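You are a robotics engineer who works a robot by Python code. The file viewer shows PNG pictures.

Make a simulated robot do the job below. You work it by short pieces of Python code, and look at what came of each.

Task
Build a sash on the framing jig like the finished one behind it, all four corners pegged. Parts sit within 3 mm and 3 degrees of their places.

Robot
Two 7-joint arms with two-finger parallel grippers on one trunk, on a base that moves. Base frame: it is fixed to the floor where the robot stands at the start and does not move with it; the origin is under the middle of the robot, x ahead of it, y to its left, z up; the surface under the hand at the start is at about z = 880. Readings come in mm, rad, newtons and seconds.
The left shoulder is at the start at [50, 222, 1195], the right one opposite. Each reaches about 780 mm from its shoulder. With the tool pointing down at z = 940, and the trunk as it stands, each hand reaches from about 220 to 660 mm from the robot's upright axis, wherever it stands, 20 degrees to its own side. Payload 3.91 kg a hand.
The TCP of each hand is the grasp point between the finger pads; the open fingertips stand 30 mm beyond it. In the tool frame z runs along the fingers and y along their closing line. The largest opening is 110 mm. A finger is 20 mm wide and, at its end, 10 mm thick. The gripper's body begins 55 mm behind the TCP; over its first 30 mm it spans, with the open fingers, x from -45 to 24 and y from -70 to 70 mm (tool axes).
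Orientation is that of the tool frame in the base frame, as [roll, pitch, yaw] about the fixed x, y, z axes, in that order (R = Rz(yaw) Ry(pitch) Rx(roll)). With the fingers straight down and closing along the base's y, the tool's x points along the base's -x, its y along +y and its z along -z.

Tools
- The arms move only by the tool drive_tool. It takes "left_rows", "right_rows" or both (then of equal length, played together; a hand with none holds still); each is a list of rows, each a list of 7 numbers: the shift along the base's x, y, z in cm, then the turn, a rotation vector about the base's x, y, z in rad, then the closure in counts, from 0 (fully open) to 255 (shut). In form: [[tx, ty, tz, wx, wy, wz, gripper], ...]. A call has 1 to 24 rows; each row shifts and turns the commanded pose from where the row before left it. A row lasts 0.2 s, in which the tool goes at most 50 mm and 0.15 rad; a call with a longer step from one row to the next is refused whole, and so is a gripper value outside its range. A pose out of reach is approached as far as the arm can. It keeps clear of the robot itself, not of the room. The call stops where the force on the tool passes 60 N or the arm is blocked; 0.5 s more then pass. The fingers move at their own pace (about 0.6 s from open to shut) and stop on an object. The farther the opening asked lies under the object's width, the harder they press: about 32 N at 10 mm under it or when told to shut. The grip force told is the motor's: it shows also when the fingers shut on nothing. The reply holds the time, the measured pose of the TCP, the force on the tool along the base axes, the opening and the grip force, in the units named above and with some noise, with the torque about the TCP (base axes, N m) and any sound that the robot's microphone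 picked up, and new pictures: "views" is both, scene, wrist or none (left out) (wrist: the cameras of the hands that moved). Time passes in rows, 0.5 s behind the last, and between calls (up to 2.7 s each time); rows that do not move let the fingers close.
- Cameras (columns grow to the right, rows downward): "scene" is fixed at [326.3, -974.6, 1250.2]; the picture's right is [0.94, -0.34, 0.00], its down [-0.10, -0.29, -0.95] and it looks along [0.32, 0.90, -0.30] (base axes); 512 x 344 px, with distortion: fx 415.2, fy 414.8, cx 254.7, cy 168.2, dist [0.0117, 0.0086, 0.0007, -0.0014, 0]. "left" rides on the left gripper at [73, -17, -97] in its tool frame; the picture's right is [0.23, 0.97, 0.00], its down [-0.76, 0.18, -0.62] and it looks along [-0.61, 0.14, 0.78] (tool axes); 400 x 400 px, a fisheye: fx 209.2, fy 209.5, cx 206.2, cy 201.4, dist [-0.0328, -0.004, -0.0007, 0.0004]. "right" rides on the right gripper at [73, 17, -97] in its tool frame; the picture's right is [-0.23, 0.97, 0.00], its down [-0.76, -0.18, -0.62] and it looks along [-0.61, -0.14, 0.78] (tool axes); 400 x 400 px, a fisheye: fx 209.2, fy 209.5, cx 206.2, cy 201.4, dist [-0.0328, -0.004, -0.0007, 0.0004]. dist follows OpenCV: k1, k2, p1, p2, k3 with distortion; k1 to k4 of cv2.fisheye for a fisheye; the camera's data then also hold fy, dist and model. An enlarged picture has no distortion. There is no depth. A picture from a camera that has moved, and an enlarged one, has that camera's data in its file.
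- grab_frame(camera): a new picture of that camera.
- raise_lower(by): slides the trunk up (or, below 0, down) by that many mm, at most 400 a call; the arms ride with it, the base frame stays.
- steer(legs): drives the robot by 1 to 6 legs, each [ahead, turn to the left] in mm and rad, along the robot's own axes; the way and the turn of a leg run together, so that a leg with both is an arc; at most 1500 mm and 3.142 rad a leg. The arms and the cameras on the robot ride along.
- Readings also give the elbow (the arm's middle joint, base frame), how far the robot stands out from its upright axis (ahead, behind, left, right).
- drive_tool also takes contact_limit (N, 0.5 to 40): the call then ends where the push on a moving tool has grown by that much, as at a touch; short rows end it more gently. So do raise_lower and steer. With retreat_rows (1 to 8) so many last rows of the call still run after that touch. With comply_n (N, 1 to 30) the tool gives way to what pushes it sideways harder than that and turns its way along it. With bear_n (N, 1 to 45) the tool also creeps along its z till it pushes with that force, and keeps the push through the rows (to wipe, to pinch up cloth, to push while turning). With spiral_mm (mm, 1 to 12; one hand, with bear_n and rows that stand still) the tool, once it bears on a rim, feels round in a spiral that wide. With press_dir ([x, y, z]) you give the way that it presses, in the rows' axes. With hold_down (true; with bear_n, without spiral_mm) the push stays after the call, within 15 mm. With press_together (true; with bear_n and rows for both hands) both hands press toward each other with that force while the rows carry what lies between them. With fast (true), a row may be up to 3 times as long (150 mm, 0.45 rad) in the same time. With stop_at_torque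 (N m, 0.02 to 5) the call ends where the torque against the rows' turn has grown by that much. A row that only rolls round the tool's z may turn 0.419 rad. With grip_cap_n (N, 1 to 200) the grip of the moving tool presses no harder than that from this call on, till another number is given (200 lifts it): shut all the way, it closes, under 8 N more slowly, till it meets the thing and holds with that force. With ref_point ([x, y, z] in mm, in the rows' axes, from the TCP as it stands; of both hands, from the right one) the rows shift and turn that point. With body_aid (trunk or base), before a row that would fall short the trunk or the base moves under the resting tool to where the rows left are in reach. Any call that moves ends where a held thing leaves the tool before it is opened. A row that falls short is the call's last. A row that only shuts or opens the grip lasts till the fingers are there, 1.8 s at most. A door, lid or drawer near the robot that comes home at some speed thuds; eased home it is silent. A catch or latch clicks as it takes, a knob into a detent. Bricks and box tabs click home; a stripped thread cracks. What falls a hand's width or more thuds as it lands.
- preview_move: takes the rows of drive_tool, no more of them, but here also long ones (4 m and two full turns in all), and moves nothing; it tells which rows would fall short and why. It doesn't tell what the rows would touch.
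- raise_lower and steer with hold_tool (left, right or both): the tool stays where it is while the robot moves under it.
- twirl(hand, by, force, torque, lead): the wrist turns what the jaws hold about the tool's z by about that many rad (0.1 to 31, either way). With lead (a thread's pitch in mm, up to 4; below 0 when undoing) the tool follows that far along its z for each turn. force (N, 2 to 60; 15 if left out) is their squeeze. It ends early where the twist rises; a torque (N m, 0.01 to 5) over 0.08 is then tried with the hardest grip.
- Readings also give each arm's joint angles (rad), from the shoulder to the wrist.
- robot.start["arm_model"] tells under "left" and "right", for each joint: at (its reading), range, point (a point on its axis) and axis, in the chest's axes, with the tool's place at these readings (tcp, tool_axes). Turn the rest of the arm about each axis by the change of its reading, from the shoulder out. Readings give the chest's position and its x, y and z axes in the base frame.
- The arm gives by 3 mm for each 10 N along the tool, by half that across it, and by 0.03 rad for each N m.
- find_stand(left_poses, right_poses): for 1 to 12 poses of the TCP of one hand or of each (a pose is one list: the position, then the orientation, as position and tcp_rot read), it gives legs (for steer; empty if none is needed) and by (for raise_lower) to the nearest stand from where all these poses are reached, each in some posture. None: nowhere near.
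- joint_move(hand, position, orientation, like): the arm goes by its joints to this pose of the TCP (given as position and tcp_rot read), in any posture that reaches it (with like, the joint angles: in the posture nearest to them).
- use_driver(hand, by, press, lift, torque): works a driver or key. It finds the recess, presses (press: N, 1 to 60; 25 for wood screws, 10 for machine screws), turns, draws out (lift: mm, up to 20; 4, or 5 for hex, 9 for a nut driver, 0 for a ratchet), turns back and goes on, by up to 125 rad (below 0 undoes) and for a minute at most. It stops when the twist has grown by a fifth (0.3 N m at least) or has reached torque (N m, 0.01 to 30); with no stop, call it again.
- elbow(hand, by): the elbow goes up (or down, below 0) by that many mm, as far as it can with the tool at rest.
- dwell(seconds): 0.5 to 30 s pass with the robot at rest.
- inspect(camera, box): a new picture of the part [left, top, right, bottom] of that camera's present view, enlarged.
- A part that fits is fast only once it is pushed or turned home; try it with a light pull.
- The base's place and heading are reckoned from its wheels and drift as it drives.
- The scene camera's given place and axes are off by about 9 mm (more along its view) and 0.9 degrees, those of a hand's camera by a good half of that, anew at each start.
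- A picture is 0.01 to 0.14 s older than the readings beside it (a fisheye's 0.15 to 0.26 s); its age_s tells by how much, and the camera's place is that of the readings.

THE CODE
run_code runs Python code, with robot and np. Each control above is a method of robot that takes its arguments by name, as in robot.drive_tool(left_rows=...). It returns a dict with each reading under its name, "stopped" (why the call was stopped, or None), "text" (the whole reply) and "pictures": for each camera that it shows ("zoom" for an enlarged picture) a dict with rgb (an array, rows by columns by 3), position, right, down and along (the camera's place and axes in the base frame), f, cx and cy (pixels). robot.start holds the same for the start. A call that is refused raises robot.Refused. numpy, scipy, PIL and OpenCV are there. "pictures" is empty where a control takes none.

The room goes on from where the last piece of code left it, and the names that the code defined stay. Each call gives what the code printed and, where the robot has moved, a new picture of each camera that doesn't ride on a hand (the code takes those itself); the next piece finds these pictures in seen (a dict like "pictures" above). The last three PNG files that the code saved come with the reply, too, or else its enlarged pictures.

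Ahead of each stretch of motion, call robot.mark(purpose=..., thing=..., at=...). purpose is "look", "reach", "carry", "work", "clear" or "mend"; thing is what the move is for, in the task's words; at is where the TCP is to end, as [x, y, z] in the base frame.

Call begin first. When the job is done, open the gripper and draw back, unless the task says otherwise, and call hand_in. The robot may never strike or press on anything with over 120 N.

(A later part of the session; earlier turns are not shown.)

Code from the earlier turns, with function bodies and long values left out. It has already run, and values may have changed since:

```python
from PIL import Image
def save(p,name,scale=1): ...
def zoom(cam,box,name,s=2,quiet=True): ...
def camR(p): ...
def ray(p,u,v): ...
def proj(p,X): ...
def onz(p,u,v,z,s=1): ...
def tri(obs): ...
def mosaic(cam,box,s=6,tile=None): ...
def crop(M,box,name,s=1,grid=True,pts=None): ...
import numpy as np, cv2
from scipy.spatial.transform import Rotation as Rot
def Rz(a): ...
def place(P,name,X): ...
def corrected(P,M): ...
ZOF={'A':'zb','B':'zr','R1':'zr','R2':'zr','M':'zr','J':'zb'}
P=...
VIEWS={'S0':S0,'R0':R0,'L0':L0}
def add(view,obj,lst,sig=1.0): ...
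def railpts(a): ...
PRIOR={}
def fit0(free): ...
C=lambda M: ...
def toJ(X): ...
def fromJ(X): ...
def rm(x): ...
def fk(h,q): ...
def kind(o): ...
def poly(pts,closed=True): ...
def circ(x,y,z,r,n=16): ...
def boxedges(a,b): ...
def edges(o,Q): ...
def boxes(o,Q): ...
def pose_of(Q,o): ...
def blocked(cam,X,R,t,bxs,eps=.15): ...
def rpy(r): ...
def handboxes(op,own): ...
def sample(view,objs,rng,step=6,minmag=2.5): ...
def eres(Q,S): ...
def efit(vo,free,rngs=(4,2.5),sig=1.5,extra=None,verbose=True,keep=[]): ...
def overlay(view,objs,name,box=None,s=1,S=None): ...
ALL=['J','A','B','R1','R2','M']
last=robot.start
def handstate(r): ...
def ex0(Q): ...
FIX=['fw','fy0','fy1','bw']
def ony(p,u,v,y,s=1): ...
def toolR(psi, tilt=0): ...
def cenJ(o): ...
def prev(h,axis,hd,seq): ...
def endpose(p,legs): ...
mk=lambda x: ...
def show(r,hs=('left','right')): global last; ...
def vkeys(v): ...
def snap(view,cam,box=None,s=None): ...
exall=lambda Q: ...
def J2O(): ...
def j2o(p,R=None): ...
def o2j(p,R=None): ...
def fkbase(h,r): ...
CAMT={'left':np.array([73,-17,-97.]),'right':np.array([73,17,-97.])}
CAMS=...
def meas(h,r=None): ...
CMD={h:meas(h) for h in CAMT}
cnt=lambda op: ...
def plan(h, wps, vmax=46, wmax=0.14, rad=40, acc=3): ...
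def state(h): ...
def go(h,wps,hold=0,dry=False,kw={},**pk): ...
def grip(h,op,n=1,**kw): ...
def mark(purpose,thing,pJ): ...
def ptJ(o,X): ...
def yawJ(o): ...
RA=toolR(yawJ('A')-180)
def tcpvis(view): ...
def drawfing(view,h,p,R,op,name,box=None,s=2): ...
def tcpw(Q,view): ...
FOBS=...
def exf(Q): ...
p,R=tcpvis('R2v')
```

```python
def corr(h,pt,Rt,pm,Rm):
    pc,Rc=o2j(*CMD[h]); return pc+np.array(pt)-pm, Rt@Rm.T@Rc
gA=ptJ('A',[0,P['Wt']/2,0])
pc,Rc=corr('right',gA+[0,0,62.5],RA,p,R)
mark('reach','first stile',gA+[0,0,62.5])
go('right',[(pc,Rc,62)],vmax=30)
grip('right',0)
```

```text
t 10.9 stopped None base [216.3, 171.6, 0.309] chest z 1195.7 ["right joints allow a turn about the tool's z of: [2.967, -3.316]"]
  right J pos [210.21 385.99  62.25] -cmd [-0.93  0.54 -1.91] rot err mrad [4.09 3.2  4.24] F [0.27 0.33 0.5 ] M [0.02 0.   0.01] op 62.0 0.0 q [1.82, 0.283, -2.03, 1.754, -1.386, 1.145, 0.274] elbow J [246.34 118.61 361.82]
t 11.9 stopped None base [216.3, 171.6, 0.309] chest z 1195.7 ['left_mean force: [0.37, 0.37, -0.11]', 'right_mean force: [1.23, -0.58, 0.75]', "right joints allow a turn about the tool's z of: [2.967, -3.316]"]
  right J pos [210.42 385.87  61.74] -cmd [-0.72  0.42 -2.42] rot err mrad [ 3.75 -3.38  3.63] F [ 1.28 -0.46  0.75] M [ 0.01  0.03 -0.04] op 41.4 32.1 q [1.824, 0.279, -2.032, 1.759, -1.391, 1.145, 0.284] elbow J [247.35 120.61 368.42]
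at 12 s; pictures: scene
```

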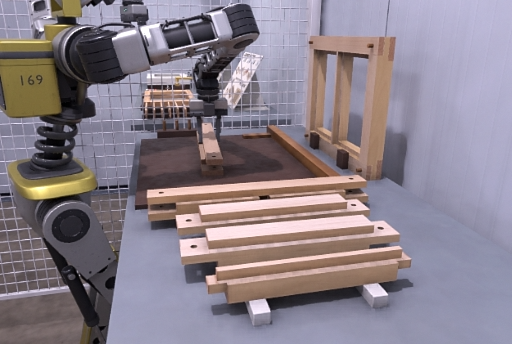

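```python
mark('carry','first stile',[430,299.5,62])
pc,Rc=o2j(*CMD['right'])
go('right',[(pc+[0,0,28],Rc,None),([330,300,92],toolR(-90),None),([421,294,78],toolR(-90),None)],hold=0,vmax=35)
def setJ(o,p,R):
    # set a part's pose from a pose in J
    RJ,tJ=pose_of(P,'J'); Rw=RJ@R; t=RJ@p+tJ; a=np.arctan2(Rw[1,0],Rw[0,0]); rv=np.degrees(Rot.from_matrix(Rz(a).T@Rw).as_rotvec())
    P.update({o+'.x':t[0],o+'.y':t[1],o+'.z':t[2],o+'.a':np.degrees(a),o+'.rx':rv[0],o+'.ry':rv[1]})
def getJ(o):
    RJ,tJ=pose_of(P,'J'); R,t=pose_of(P,o); return RJ.T@(t-tJ),RJ.T@R
def flat(o):
    for k in ('z','rx','ry'): P.pop(o+'.'+k,None)
    ZOF[o]='zb'
def okeys(o): return [o+'.'+k for k in ('x','y','a','z','rx','ry') if o+'.'+k in P]
def loose(o,sp=3,sa=1):
    for k in okeys(o): PRIOR[k]=(P[k],sp if k[-2:] in ('.x','.y','.z') else sa)
def tell(o):
    p,R=getJ(o); h={'stile':P['L'],'rail':P['Lr'],'bar':P['Lb']}[kind(o)]/2
    print(' ',o,'origin',p,'ends',p+R@[h,0,0],p-R@[h,0,0],'yaw %.2f'%(yawJ(o)%360),'inner edge rise %.2f'%((R@[0,54,0])[2]))
HOLD={}
def attach(o,p,R): po,Ro=getJ(o); HOLD[o]=(R.T@(po-p),R.T@Ro)
def follow(o,p,R): setJ(o,p+R@HOLD[o][0],R@HOLD[o][1])
attach('A',np.array([212,385.9,62]),RA); p,R=o2j(*meas('right')); follow('A',p,R); tell('A')
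snap('S3','scene');snap('L3','left',[0,0,280,260])
efit({'L3':['J']},vkeys('L3'),rngs=(8,3)); loose('A')
efit({'S3':['A'],'L3':['A']},okeys('A'),rngs=(15,8,3)); tell('A')
overlay('S3',['A'],'a.png');overlay('L3',['J','A'],'b.png',None,.8)
```

```text
t 13.6 stopped stopped in row 7 (right hand): the held thing left the tool; the commanded pose is now the measured one base [216.3, 171.6, 0.309] chest z 1195.7 ["right joints allow a turn about the tool's z of: [3.491, -2.618]", 'stopped in row 7 (right hand): the held thing left the tool; the commanded pose is now the measured one']
  right J pos [350.92 300.27  86.44] -cmd [-70.08   6.27   8.44] rot err mrad [ 5.31  1.25 -2.34] F [-0.43  0.26  0.4 ] M [ 0.04  0.03 -0.01] op 0.0 24.9 q [1.826, 0.552, -2.039, 1.515, -1.325, 1.255, -0.29] elbow J [250.98  39.39 357.72]
  A origin [371.88 301.45  24.42] ends [372.49 531.86  25.67] [371.27  71.05  23.16] yaw 89.85 inner edge rise 0.06
L3/J n219 0.19;
L3.r0=0.02(0.06); L3.r1=0.02(0.06); L3.r2=0.01(0.03); L3.t0=-0.26(0.48); L3.t1=-0.05(0.51); L3.t2=0.00(0.54)
S3/A n134 0.57; L3/A n62 2.32;
A.x=772.42(0.58); A.y=162.16(0.85); A.a=84.21(0.08); A.z=914.69(0.48); A.rx=-1.10(0.63); A.ry=-0.59(0.07)
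  A origin [375.28 305.94  22.62] ends [373.35 536.32  25.  ] [377.2   75.55  20.23] yaw 90.47 inner edge rise -1.03
at 14 s; pictures: scene, a.png, b.png
```

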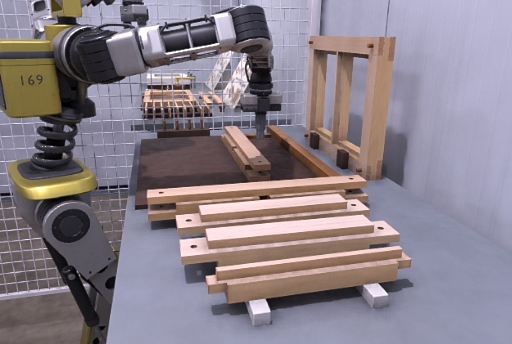

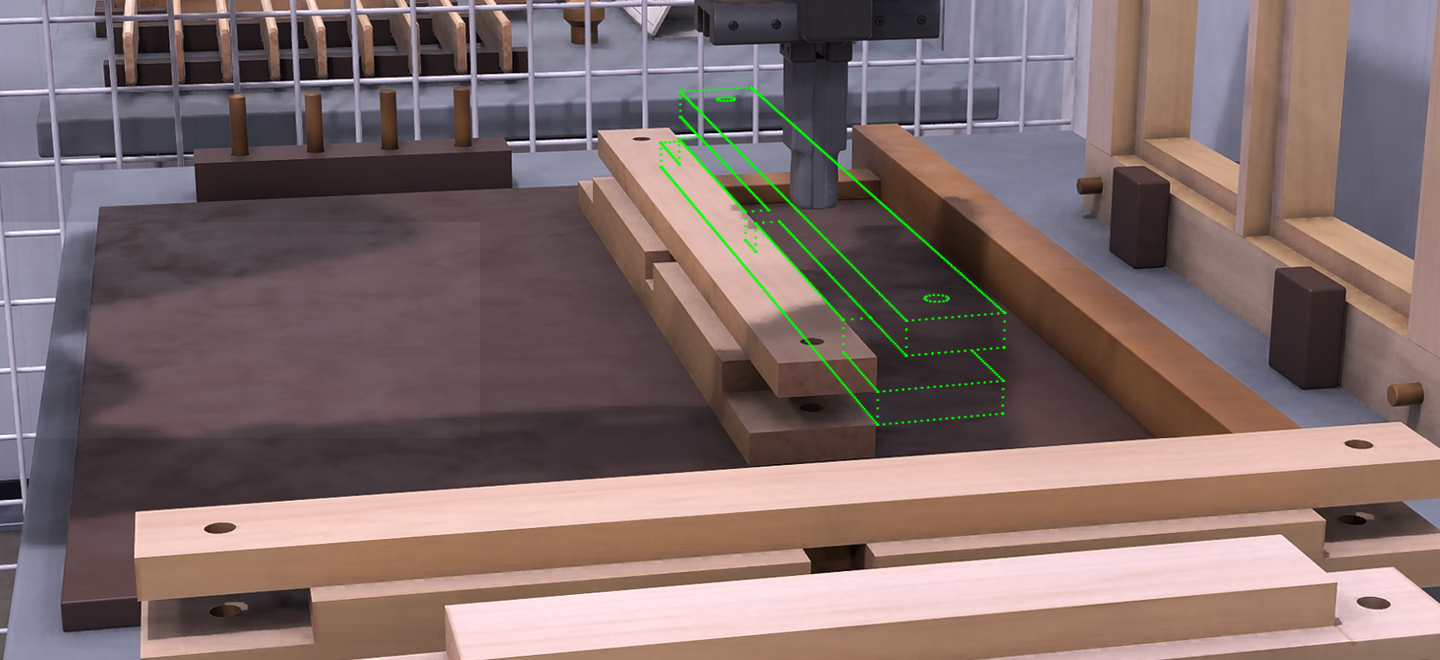

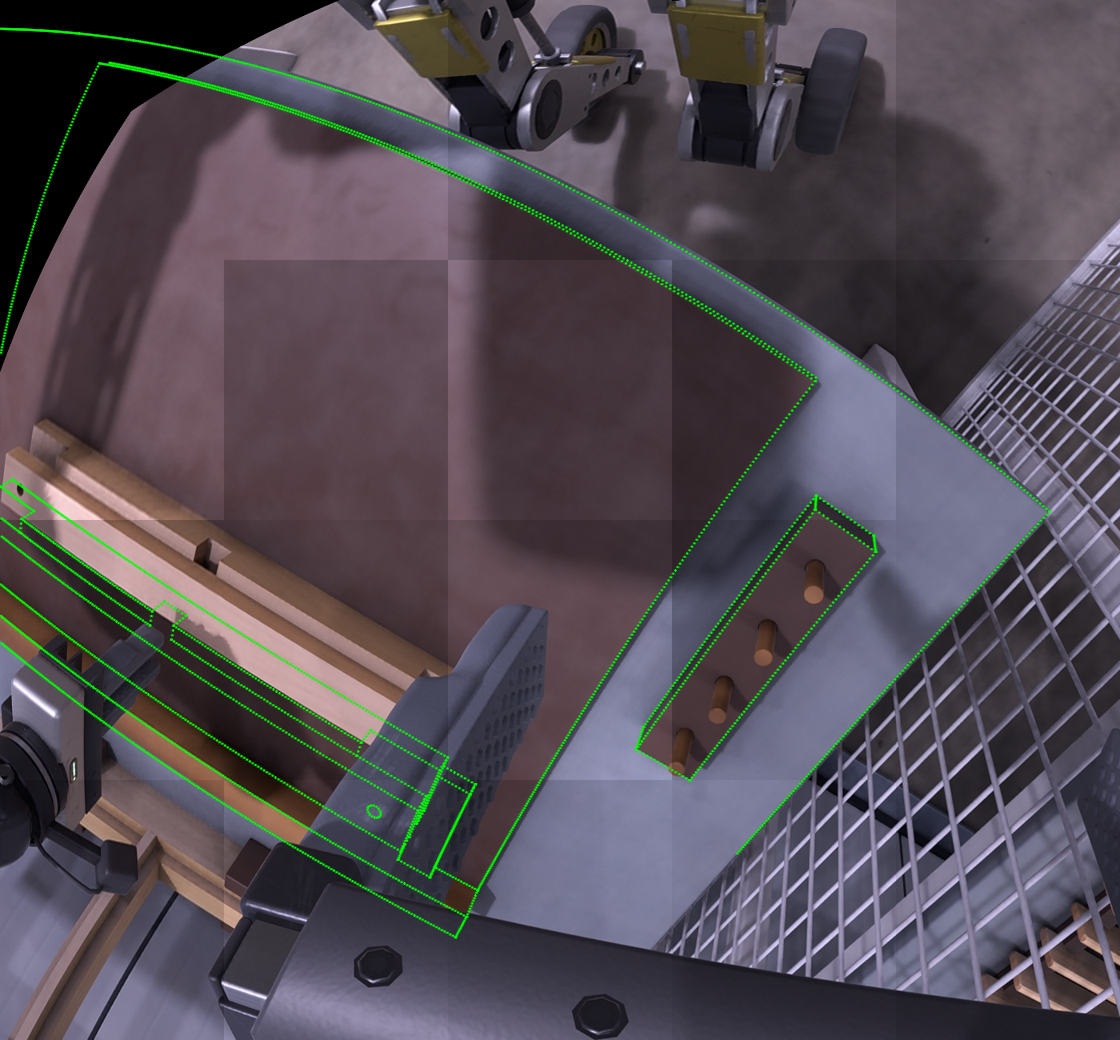

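```python
s3=corrected(P,VIEWS['S3']); a=onz(s3,811,341,P['zb']+P['T']); b=onz(s3,641,139,P['zb']+P['T']); print(toJ(a),toJ(b),np.linalg.norm(a-b))
flat('A'); P['A.a']=np.degrees(np.arctan2(*(b-a)[1::-1])); c=(a+b)/2-Rz(np.radians(P['A.a']))@[0,P['hv'],0]; P['A.x'],P['A.y']=c[:2]
loose('A'); efit({'S3':['A'],'L3':['A']},okeys('A'),rngs=(8,3)); tell('A')
overlay('S3',['A'],'a.png',[500,0,1200,550],1.5)
print(last['text'])
```

```text
[[304.77 116.1   44.01]] [[305.01 521.32  44.01]] 405.21261197354715
S3/A n345 0.13; L3/A n164 1.40;
A.x=725.12(0.07); A.y=180.67(0.26); A.a=83.68(0.02)
  A origin [326.24 319.18   0.  ] ends [326.43 549.59   0.  ] [326.04  88.77   0.  ] yaw 89.95 inner edge rise 0.00
time_s: 13.6
left_position: [429.0, 514.5, 1222.3]
left_tcp_rot: [-3.141, -0.001, -2.83]
left_ft_force: [0.1, 0.7, 0.2]
left_moment: [0.01, 0.0, -0.02]
left_opening: 109.8
left_finger_force: 0.1
left_joint angles: [-0.093, 2.258, 0.599, 2.046, -0.757, 1.599, -2.405]
left_elbow: [163.0, 622.1, 1387.8]
right_position: [742.6, 168.4, 977.7]
right_tcp_rot: [-3.141, -0.006, 1.472]
right_ft_force: [-0.4, 0.3, 0.4]
right_moment: [0.04, 0.03, -0.01]
right_opening: 0.0
right_finger_force: 24.9
right_joint angles: [1.826, 0.552, -2.039, 1.515, -1.325, 1.255, -0.29]
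right_elbow: [618.7, -81.9, 1249.8]
right joints allow a turn about the tool's z of: [3.491, -2.618]
trunk travel left (down, up): [-437.0, 46.0]
robot x, y, heading: [216.3, 171.6, 0.309]
stands out: [568.0, 293.0, 519.0, 436.0]
chest position: [217.6, 172.7, 1195.7]
chest axes: [[0.9522, 0.3054, -0.0003], [-0.3054, 0.9522, 0.0002], [0.0003, -0.0001, 1.0]]
stopped in row 7 (right hand): the held thing left the tool; the commanded pose is now the measured one
at 14 s; pictures: a.png
```

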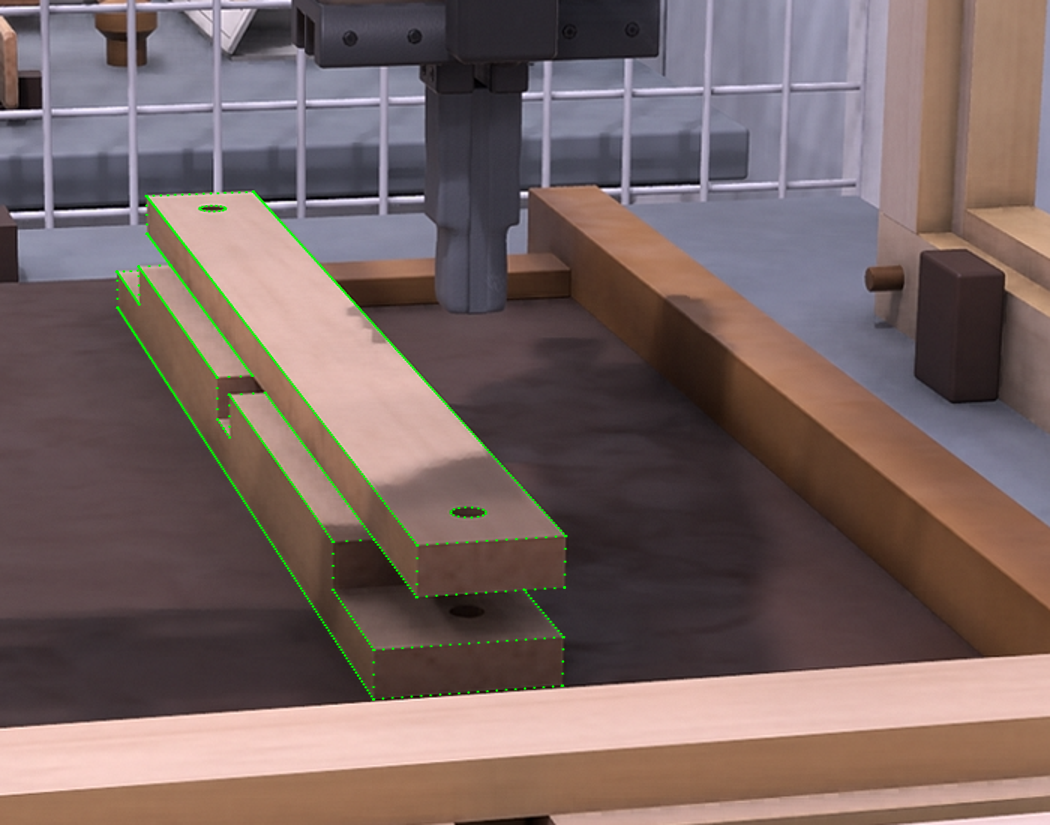

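```python
efit({'S3':['A'],'L3':['A','J']},okeys('A')+vkeys('L3'),rngs=(5,3)); tell('A')
gA=ptJ('A',[0,P['Wt']/2,0]); RA=toolR(-90)
mark('mend','first stile',gA+[0,0,62])
go('right',[(gA+[0,0,86],RA,68),(gA+[0,0,62.5],RA,64)],vmax=25,rad=10)
grip('right',0)
snap('R4v','right',s=4); snap('S4','scene')
loose('A'); efit({'S4':['A']},okeys('A'),rngs=(8,3)); tell('A')
efit({'R4v':['A','J']},vkeys('R4v'),rngs=(25,12,6,3)); p,R=tcpvis('R4v'); print(p,Rot.from_matrix(R@RA.T).as_rotvec()*1e3)
overlay('R4v',['A','J'],'b.png',None,.8); crop(VIEWS['S4'],[600,60,860,320],'a.png',4)
```

```text
S3/A n344 0.07; L3/A n165 0.16; L3/J n223 0.21;
A.x=725.17(0.06); A.y=180.68(0.24); A.a=83.69(0.02); L3.r0=-0.05(0.04); L3.r1=-0.00(0.06); L3.r2=0.02(0.03); L3.t0=-0.60(0.44); L3.t1=0.25(0.44); L3.t2=0.76(0.40)
  A origin [326.29 319.19   0.  ] ends [326.47 549.6    0.  ] [326.11  88.79   0.  ] yaw 89.95 inner edge rise 0.00
t 15.1 stopped None base [216.3, 171.6, 0.309] chest z 1195.7 ["right joints allow a turn about the tool's z of: [3.316, -2.793]"]
  right J pos [304.78 319.82  62.87] -cmd [-0.43  0.61  0.37] rot err mrad [ 4.11 -0.74 -2.78] F [ 0.55 -0.55 -0.4 ] M [ 0.   -0.01 -0.04] op 65.2 0.2 q [1.799, 0.511, -2.053, 1.648, -1.388, 1.192, -0.112] elbow J [252.47  55.4  354.62]
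t 15.6 stopped None base [216.3, 171.6, 0.309] chest z 1195.7 ['left_mean force: [0.09, -0.14, -0.01]', 'right_mean force: [-0.67, 0.11, 0.43]', "right joints allow a turn about the tool's z of: [3.316, -2.793]"]
  right J pos [304.43 320.72  62.11] -cmd [-0.78  1.51 -0.39] rot err mrad [-1.35 -1.11 -2.84] F [-0.68  0.05  0.43] M [-0.21  0.04 -0.04] op 41.5 31.6 q [1.799, 0.508, -2.053, 1.644, -1.386, 1.197, -0.112] elbow J [251.93  55.75 355.62]
S4/A n226 0.08;
A.x=725.42(0.09); A.y=180.59(0.31); A.a=83.70(0.03)
  A origin [326.54 319.13   0.  ] ends [326.68 549.54   0.  ] [326.41  88.73   0.  ] yaw 89.97 inner edge rise 0.00
R4v/A n55 0.33; R4v/J n32 0.54;
R4v.r0=-0.09(0.08); R4v.r1=0.05(0.06); R4v.r2=-0.03(0.05); R4v.t0=0.78(0.19); R4v.t1=-0.07(0.80); R4v.t2=0.58(0.15)
[305.23 320.04  62.93] [-3.32 -1.12 -3.49]
at 16 s; pictures: scene, b.png, a.png
```

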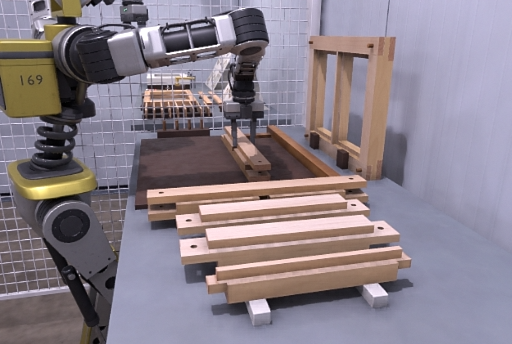

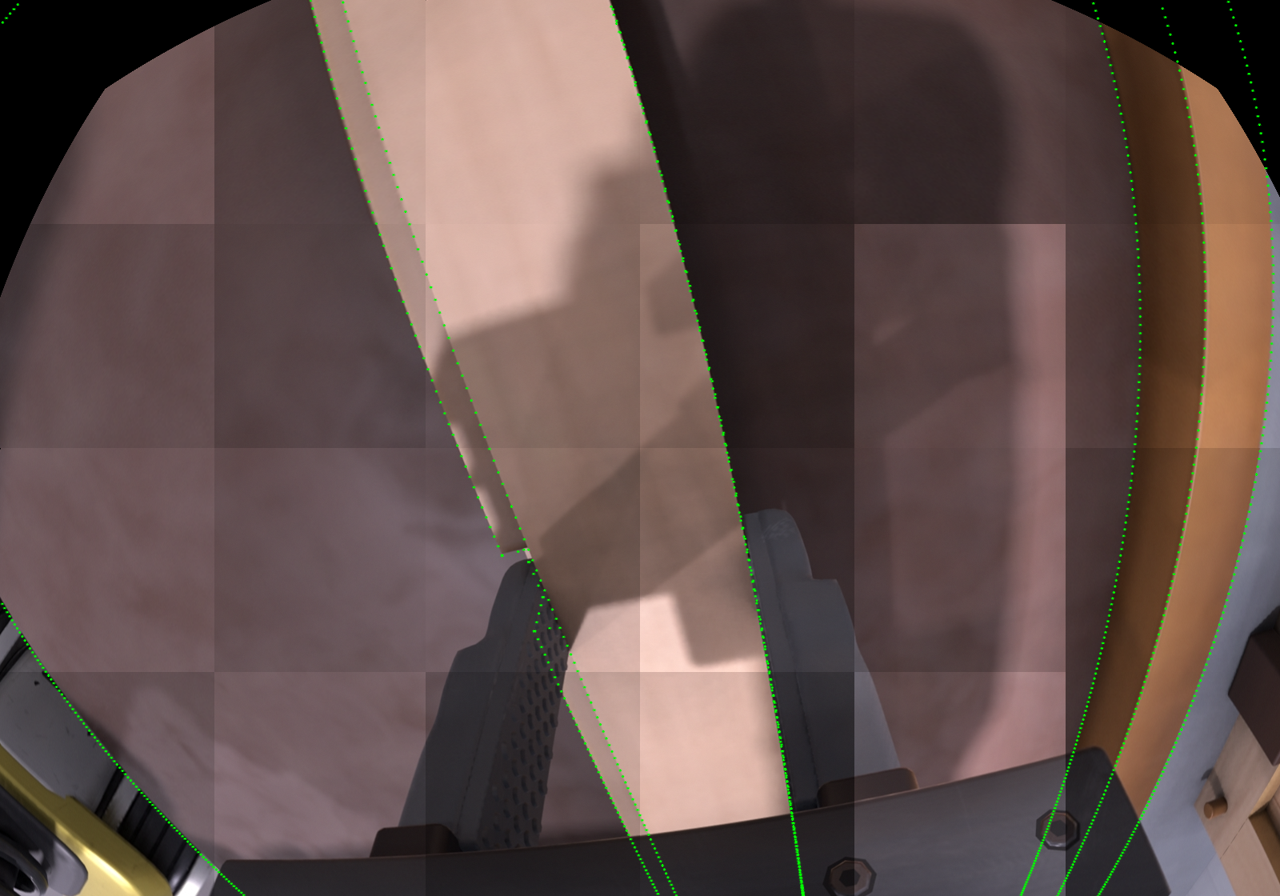

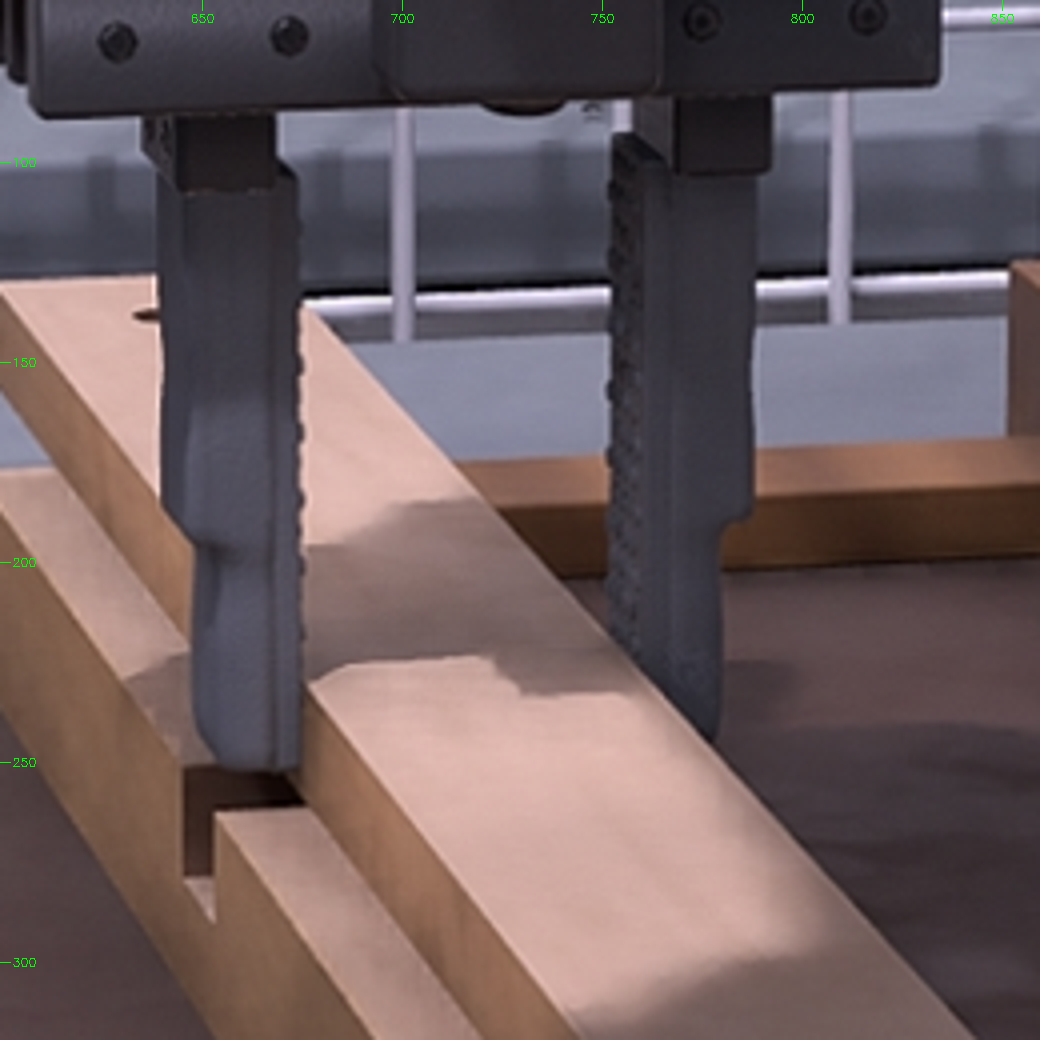

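```python
attach('A',p,R)
mark('carry','first stile',[430,299.8,62.5])
go('right',[([322,296,62.5],RA,None),([424,296.5,63],RA,None)],vmax=20,rad=10)
p,R=o2j(*meas('right')); follow('A',p,R); flat('A'); tell('A')
snap('S5','scene'); loose('A'); efit({'S5':['A']},okeys('A'),rngs=(15,8,3)); tell('A')
overlay('S5',['A'],'a.png',[700,0,1400,550],1.5)
```

```text
t 17.9 stopped None base [216.3, 171.6, 0.309] chest z 1195.7 ["right joints allow a turn about the tool's z of: [3.665, -2.443]"]
  right J pos [422.93 297.    63.35] -cmd [-1.07  0.5   0.35] rot err mrad [-0.49  1.23 -0.95] F [-0.4  -0.04 -0.6 ] M [0.24 0.   0.1 ] op 41.7 32.6 q [1.689, 0.456, -1.993, 1.117, -1.304, 1.292, -0.564] elbow J [256.84  71.69 326.22]
  A origin [444.09 296.33   0.  ] ends [443.64 526.74   0.  ] [444.54  65.92   0.  ] yaw 90.11 inner edge rise 0.00
S5/A n239 0.09;
A.x=840.98(0.10); A.y=145.49(0.29); A.a=83.72(0.03)
  A origin [445.25 296.85   0.  ] ends [445.29 527.26   0.  ] [445.21  66.45   0.  ] yaw 89.99 inner edge rise 0.00
at 18 s; pictures: scene, a.png
```

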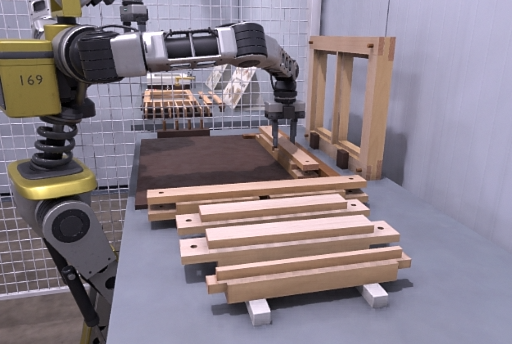

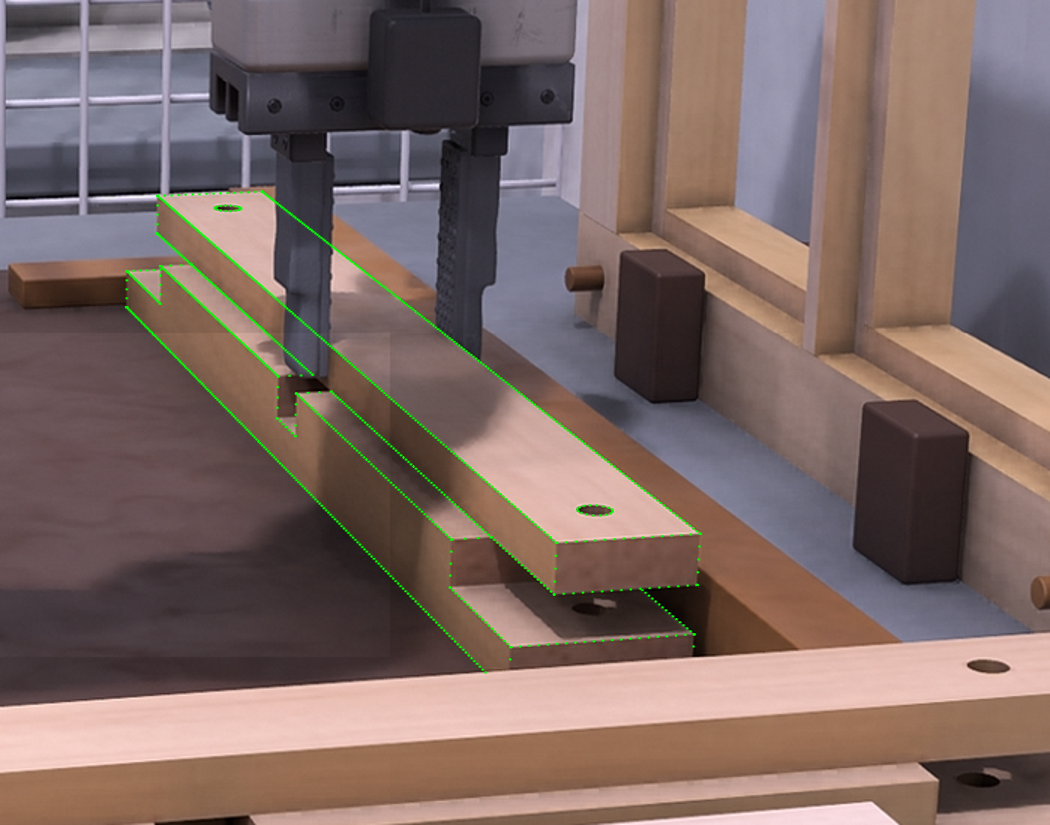

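```python
go('right',[([431.5,299.6,63],RA,None)],vmax=3,acc=1,kw=dict(contact_limit=8))
p,R=o2j(*meas('right')); follow('A',p,R); flat('A')
snap('S6','scene'); loose('A'); efit({'S6':['A']},okeys('A'),rngs=(10,5,3)); tell('A')
```

```text
t 18.8 stopped None base [216.2, 171.6, 0.309] chest z 1194.5 ["right joints allow a turn about the tool's z of: [3.665, -2.269]"]
  right J pos [429.08 299.76  63.44] -cmd [-2.42  0.16  0.44] rot err mrad [-2.16  4.79 -3.16] F [-7.7  -3.55  0.1 ] M [0.06 0.11 0.03] op 41.7 32.2 q [1.679, 0.435, -1.988, 1.065, -1.293, 1.304, -0.592] elbow J [258.99  78.63 327.22]
S6/A n237 0.12;
A.x=846.99(0.10); A.y=146.43(0.30); A.a=83.71(0.03)
  A origin [451.11 298.44   0.  ] ends [451.23 528.85   0.  ] [451.    68.04   0.  ] yaw 89.97 inner edge rise 0.00
at 19 s; pictures: scene, 316_zoom.png, 317_zoom.png, 318_zoom.png
```

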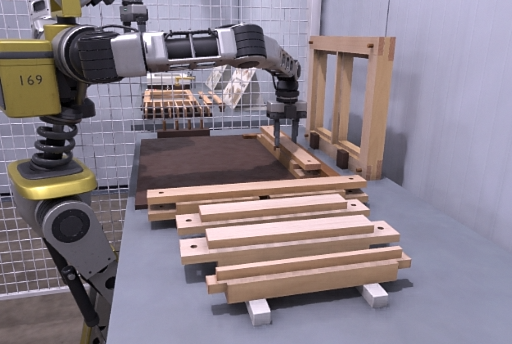

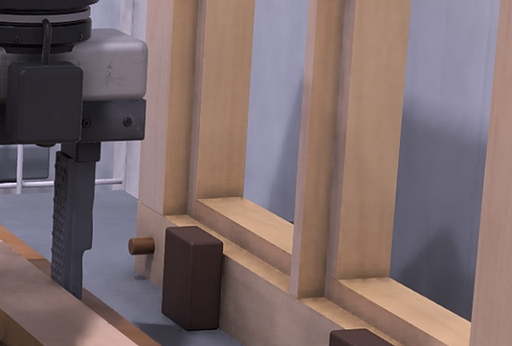

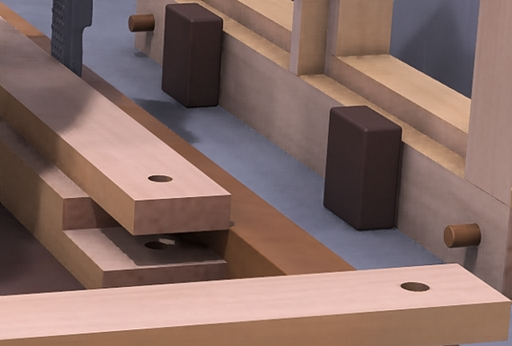

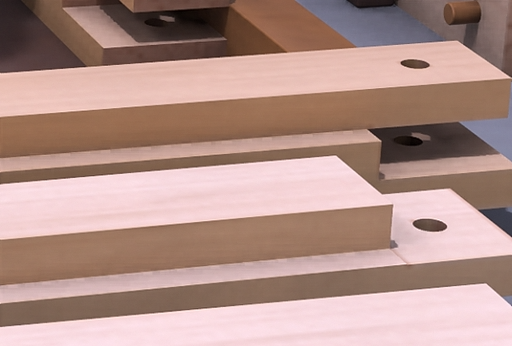

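```python
go('right',[([429.8,301.2,63],RA,None)],vmax=3,acc=1)
snap('S7','scene'); loose('A'); efit({'S7':['A']},okeys('A'),rngs=(6,3)); tell('A')
overlay('S7',['A','J'],'a.png',[680,80,980,230],3)
```

```text
t 19.4 stopped None base [216.3, 171.6, 0.309] chest z 1194.6 ["right joints allow a turn about the tool's z of: [3.665, -2.443]"]
  right J pos [428.64 300.09  63.99] -cmd [-1.16 -1.11  0.99] rot err mrad [-3.68  3.76 -3.31] F [-4.66 -2.75  0.  ] M [-0.1   0.08 -0.03] op 41.7 32.1 q [1.677, 0.429, -1.986, 1.059, -1.295, 1.306, -0.59] elbow J [261.51  80.68 324.72]
S7/A n239 0.11;
A.x=847.17(0.10); A.y=148.22(0.30); A.a=83.70(0.03)
  A origin [451.1  300.24   0.  ] ends [451.23 530.65   0.  ] [450.98  69.84   0.  ] yaw 89.97 inner edge rise 0.00
at 19 s; pictures: scene, a.png
```

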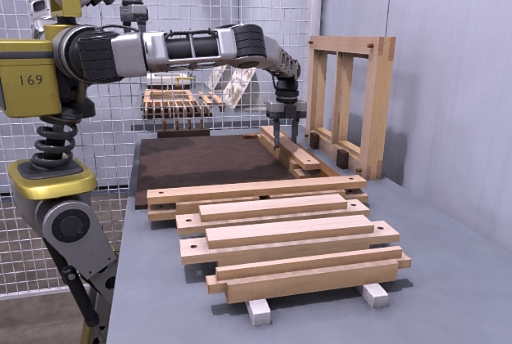

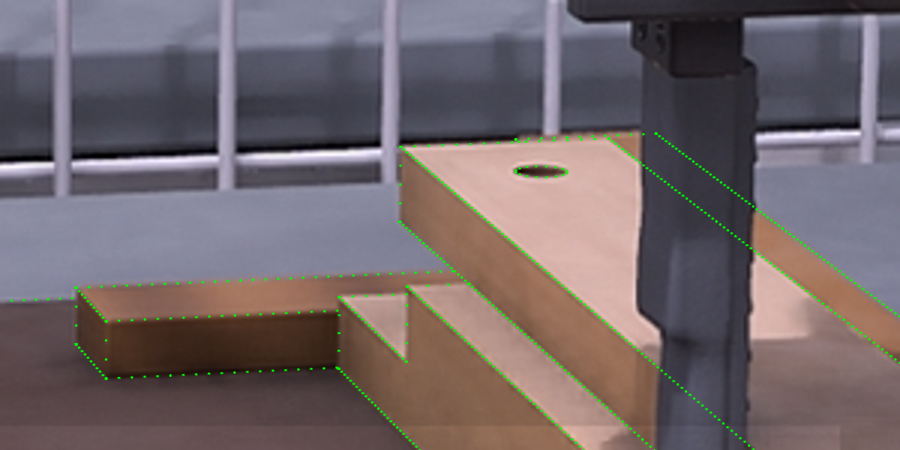

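```python
mark('clear','first stile',[425,290,120])
grip('right',72)
g1=ptJ('R1',[0,P['W']/2,0]); RR1=toolR(yawJ('R1')-360); print(g1)
w=[([428,298,122],RA,76),(g1+[0,0,125],RR1,76),(g1+[0,0,88],RR1,76)]
if go('right',w,dry=True):
    mark('reach','left rail',g1+[0,0,34]); go('right',w)
    snap('R8v','right',s=4)
    efit({'R8v':ALL},vkeys('R8v'),rngs=(25,12,6,3)); p,R=tcpvis('R8v'); print(p,Rot.from_matrix(R@RR1.T).as_rotvec()*1e3)
    overlay('R8v',ALL,'b.png',None,.8)
    snap('S8','scene'); loose('A'); efit({'S8':['A']},okeys('A'),rngs=(6,3)); tell('A')
```

```text
t 20.4 stopped None base [216.3, 171.6, 0.309] chest z 1194.1 ['left_mean force: [-0.06, 0.26, 0.13]', 'right_mean force: [-0.43, -0.05, -0.2]', "right joints allow a turn about the tool's z of: [3.665, -2.443]"]
  right J pos [428.69 299.89  64.17] -cmd [-1.11 -1.31  1.17] rot err mrad [-3.64  1.89 -3.41] F [-0.42 -0.09 -0.2 ] M [ 0.02 -0.02  0.02] op 71.7 0.0 q [1.679, 0.431, -1.988, 1.066, -1.297, 1.304, -0.586] elbow J [257.9   79.53 325.92]
[ 260.22 -180.73    7.95]
16 rows: every row is in reach
t 24.1 stopped None base [216.3, 171.6, 0.309] chest z 1193.9 ["right joints allow a turn about the tool's z of: [2.793, -3.142]"]
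  right J pos [ 258.99 -179.92   96.29] -cmd [-1.23  0.81  0.34] rot err mrad [ 2.54 -1.53  0.61] F [ 0.52  0.85 -0.1 ] M [ 0.04  0.02 -0.03] op 74.7 0.0 q [1.873, 2.014, -1.794, 1.827, -1.681, 1.651, 0.22] elbow J [ -27.15 -224.11  263.22]
R8v/J n21 0.78; R8v/B n95 0.14; R8v/R1 n97 0.26; R8v/R2 n68 0.17; R8v/M n86 0.14;
R8v.r0=0.01(0.02); R8v.r1=0.05(0.04); R8v.r2=-0.12(0.02); R8v.t0=1.68(0.24); R8v.t1=-0.61(0.09); R8v.t2=0.62(0.06)
[ 260.89 -180.54   97.27] [ 2.5  -0.13 -0.5 ]
S8/A n56 0.14;
A.x=847.07(1.41); A.y=147.82(0.48); A.a=83.63(0.39)
  A origin [451.05 299.83   0.  ] ends [451.48 530.24   0.  ] [450.62  69.43   0.  ] yaw 89.89 inner edge rise 0.00
at 24 s; pictures: scene, b.png
```

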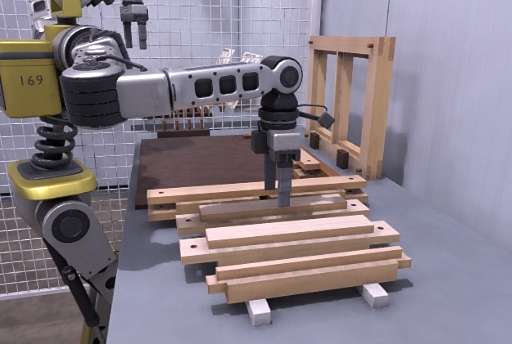

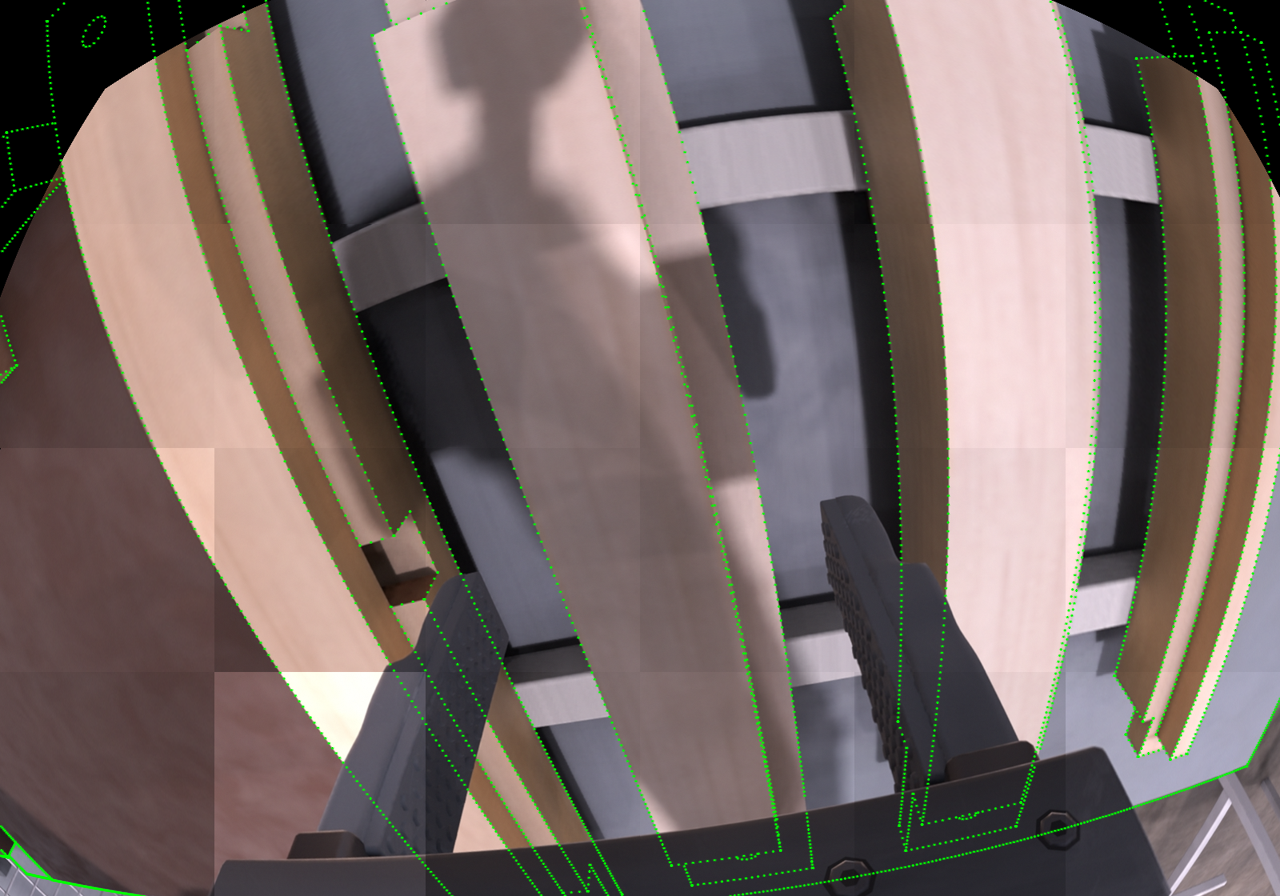

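```python
loose('A'); efit({'S7':['A']},okeys('A'),rngs=(4,3),verbose=False)
go('right',[(g1+[-.3,0,32.7],RR1,72)],vmax=30)
grip('right',0)
p,R=o2j(*meas('right')); attach('R1',np.array([p[0],g1[1],p[2]]),RR1)
mark('carry','left rail',[205,503,33])
go('right',[(g1+[-.3,0,45],RR1,None)],vmax=15,hold=2)
p,R=o2j(*meas('right')); follow('R1',p,R); tell('R1')
snap('S9','scene',[165,150,405,258]); loose('R1'); efit({'S9':['R1']},okeys('R1'),rngs=(15,8,3)); tell('R1')
r=robot.dwell(seconds=1); show(r,()); state('right')
snap('S10','scene',[165,150,405,258]); loose('R1'); efit({'S10':['R1']},okeys('R1'),rngs=(15,8,3)); tell('R1')
overlay('S10',['R1'],'a.png')
```

```text
t 25.3 stopped None base [216.3, 171.6, 0.309] chest z 1194.8 ["right joints allow a turn about the tool's z of: [2.793, -3.142]"]
  right J pos [ 257.68 -181.45   39.42] -cmd [-2.24 -0.72 -1.23] rot err mrad [ 0.99 -1.73  1.3 ] F [-0.6  -0.06 -0.1 ] M [-0.02 -0.03  0.03] op 71.5 0.0 q [1.864, 2.016, -1.977, 1.801, -1.726, 1.463, 0.215] elbow J [ -26.69 -227.88  266.32]
t 26.3 stopped None base [216.3, 171.6, 0.309] chest z 1194.8 ['left_mean force: [-0.16, -0.15, 0.34]', 'right_mean force: [0.11, 0.21, 0.1]', "right joints allow a turn about the tool's z of: [2.793, -3.142]"]
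  right J pos [ 257.65 -181.48   39.66] -cmd [-2.27 -0.75 -0.99] rot err mrad [ 1.07 -2.01  0.61] F [0.09 0.22 0.1 ] M [0.02 0.04 0.01] op 54.1 32.1 q [1.864, 2.016, -1.977, 1.803, -1.726, 1.463, 0.215] elbow J [ -26.99 -223.69  265.12]
t 27.4 stopped None base [216.3, 171.6, 0.309] chest z 1194.8 ['left_mean force: [0.29, -0.01, -0.36]', 'right_mean force: [-0.26, -0.17, -3.37]', "right joints allow a turn about the tool's z of: [2.793, -3.142]"]
  right J pos [ 257.1  -180.74   51.84] -cmd [-2.82 -0.01 -1.11] rot err mrad [ 2.43 -1.53  1.6 ] F [-0.24 -0.19 -3.37] M [ 0.   -0.01  0.  ] op 54.1 31.2 q [1.857, 2.019, -1.932, 1.812, -1.716, 1.499, 0.215] elbow J [ -31.07 -223.08  264.62]
  R1 origin [ 259.45 -153.56   20.2 ] ends [  79.34 -155.36   19.91] [ 439.56 -151.77   20.48] yaw 180.57 inner edge rise -0.13
S9/R1 n218 0.17;
R1.x=607.72(0.30); R1.y=-282.81(0.73); R1.a=174.20(0.22); R1.z=912.01(0.32); R1.rx=-0.12(0.14); R1.ry=0.02(0.10)
  R1 origin [ 260.13 -154.35   19.93] ends [  80.02 -155.83   19.86] [ 440.25 -152.88   20.  ] yaw 180.47 inner edge rise -0.11
t 28.4 stopped None base [216.3, 171.6, 0.309] chest z 1194.8 ['left_mean force: [-0.01, -0.11, -0.08]', 'right_mean force: [-0.19, 0.14, -3.44]']
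  right J pos [ 257.22 -180.87   51.72] -cmd [-2.7  -0.14 -1.23] rot err mrad [ 1.22 -1.6   0.92] F [-0.2   0.12 -3.44] M [ 0.03 -0.02  0.01] op 54.1 31.5 q [1.859, 2.019, -1.934, 1.812, -1.716, 1.499, 0.215] elbow J [ -31.07 -223.08  264.62]
S10/R1 n218 0.17;
R1.x=607.79(0.30); R1.y=-282.96(0.73); R1.a=174.20(0.23); R1.z=911.91(0.32); R1.rx=-0.10(0.14); R1.ry=0.03(0.10)
  R1 origin [ 260.22 -154.48   19.83] ends [  80.1  -155.95   19.74] [ 440.33 -153.02   19.93] yaw 180.47 inner edge rise -0.09
at 28 s; pictures: scene, a.png
```

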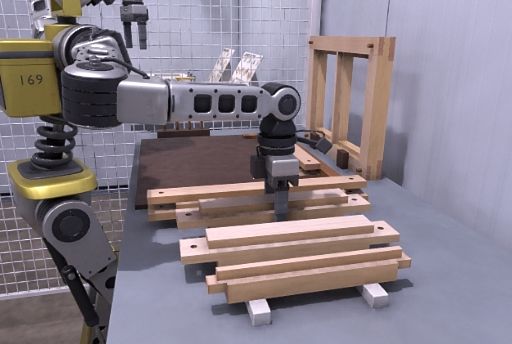

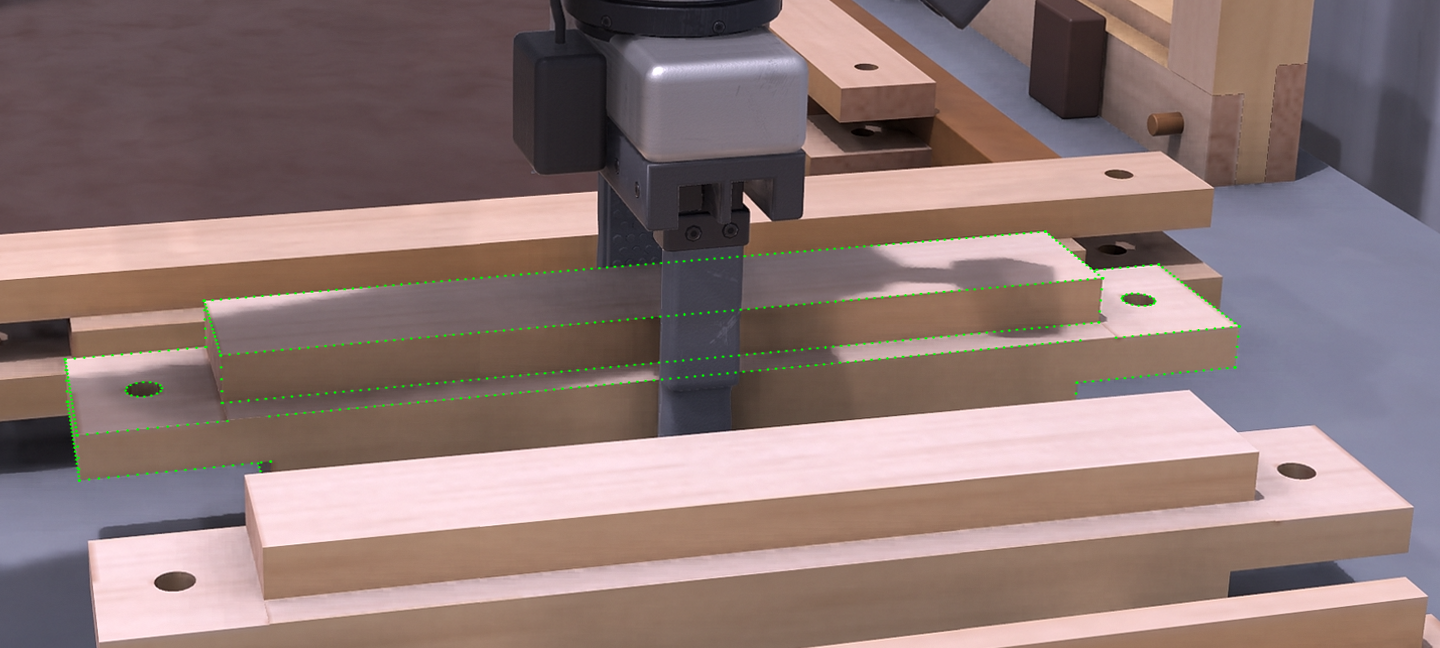

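```python
p,R=o2j(*meas('right')); attach('R1',p,R); RX=toolR(-180)
w=[([258,-180,112],RR1,None),([208,120,112],RX,None),([206,503,80],RX,None),([206,503.5,38],RX,None)]
def look(o,sv,lv,h='right',sbox=None,lbox=[0,0,270,275],fixed=('J','A'),fol=True,isflat=False,rngs=(12,6,3),pics=True,more=()):
    if fol: follow(o,*o2j(*meas(h)))
    if isflat: flat(o)
    vo={};ex=[]; os_=[o]+list(more)
    if sv: snap(sv,'scene',sbox); vo[sv]=os_
    if lv:
        snap(lv,'left',lbox); efit({lv:list(fixed)},vkeys(lv),rngs=(10,5,3),verbose=False); vo[lv]=list(dict.fromkeys(os_+list(fixed))); ex=vkeys(lv)
    ks=[]
    for q in os_: loose(q); ks+=okeys(q)
    efit({v:os_ for v in vo},ks,rngs=rngs,verbose=False); efit(vo,ks+ex,rngs=(3,2.5),verbose=False)
    S=sum([sample(v,q,2.5) for v,q in vo.items()],[]); print(' '.join('%s/%s n%d %.2f;'%(q['view'],q['o'],len(r),np.median(np.abs(r))) for q,r in zip(S,eres(P,S))))
    for q in os_: tell(q)
    if pics:
        if sv: overlay(sv,os_,'a.png')
        if lv: overlay(lv,vo[lv],'b.png',None,.8)
if go('right',w,dry=True,vmax=42,acc=4):
    go('right',w,vmax=42,acc=4)
    look('R1','S11','L11')
```

```text
22 rows: every row is in reach
t 33.3 stopped None base [216.3, 171.6, 0.309] chest z 1195.1 ["right joints allow a turn about the tool's z of: [1.396, -4.538]"]
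  right J pos [206.45 504.88  38.02] -cmd [0.45 1.38 0.02] rot err mrad [-2.    3.07 -0.66] F [ 0.88  0.28 -2.8 ] M [-0.    0.05  0.  ] op 54.1 31.8 q [1.555, -0.075, -1.817, 1.201, -1.491, 1.339, 1.674] elbow J [217.77 223.27 294.82]
S11/R1 n258 0.18; L11/R1 n115 0.22; L11/J n204 0.23; L11/A n112 0.10;
  R1 origin [206.49 531.94   5.55] ends [ 26.37 532.43   6.64] [386.6  531.46   4.46] yaw 179.85 inner edge rise 0.07
at 33 s; pictures: scene, a.png, b.png
```

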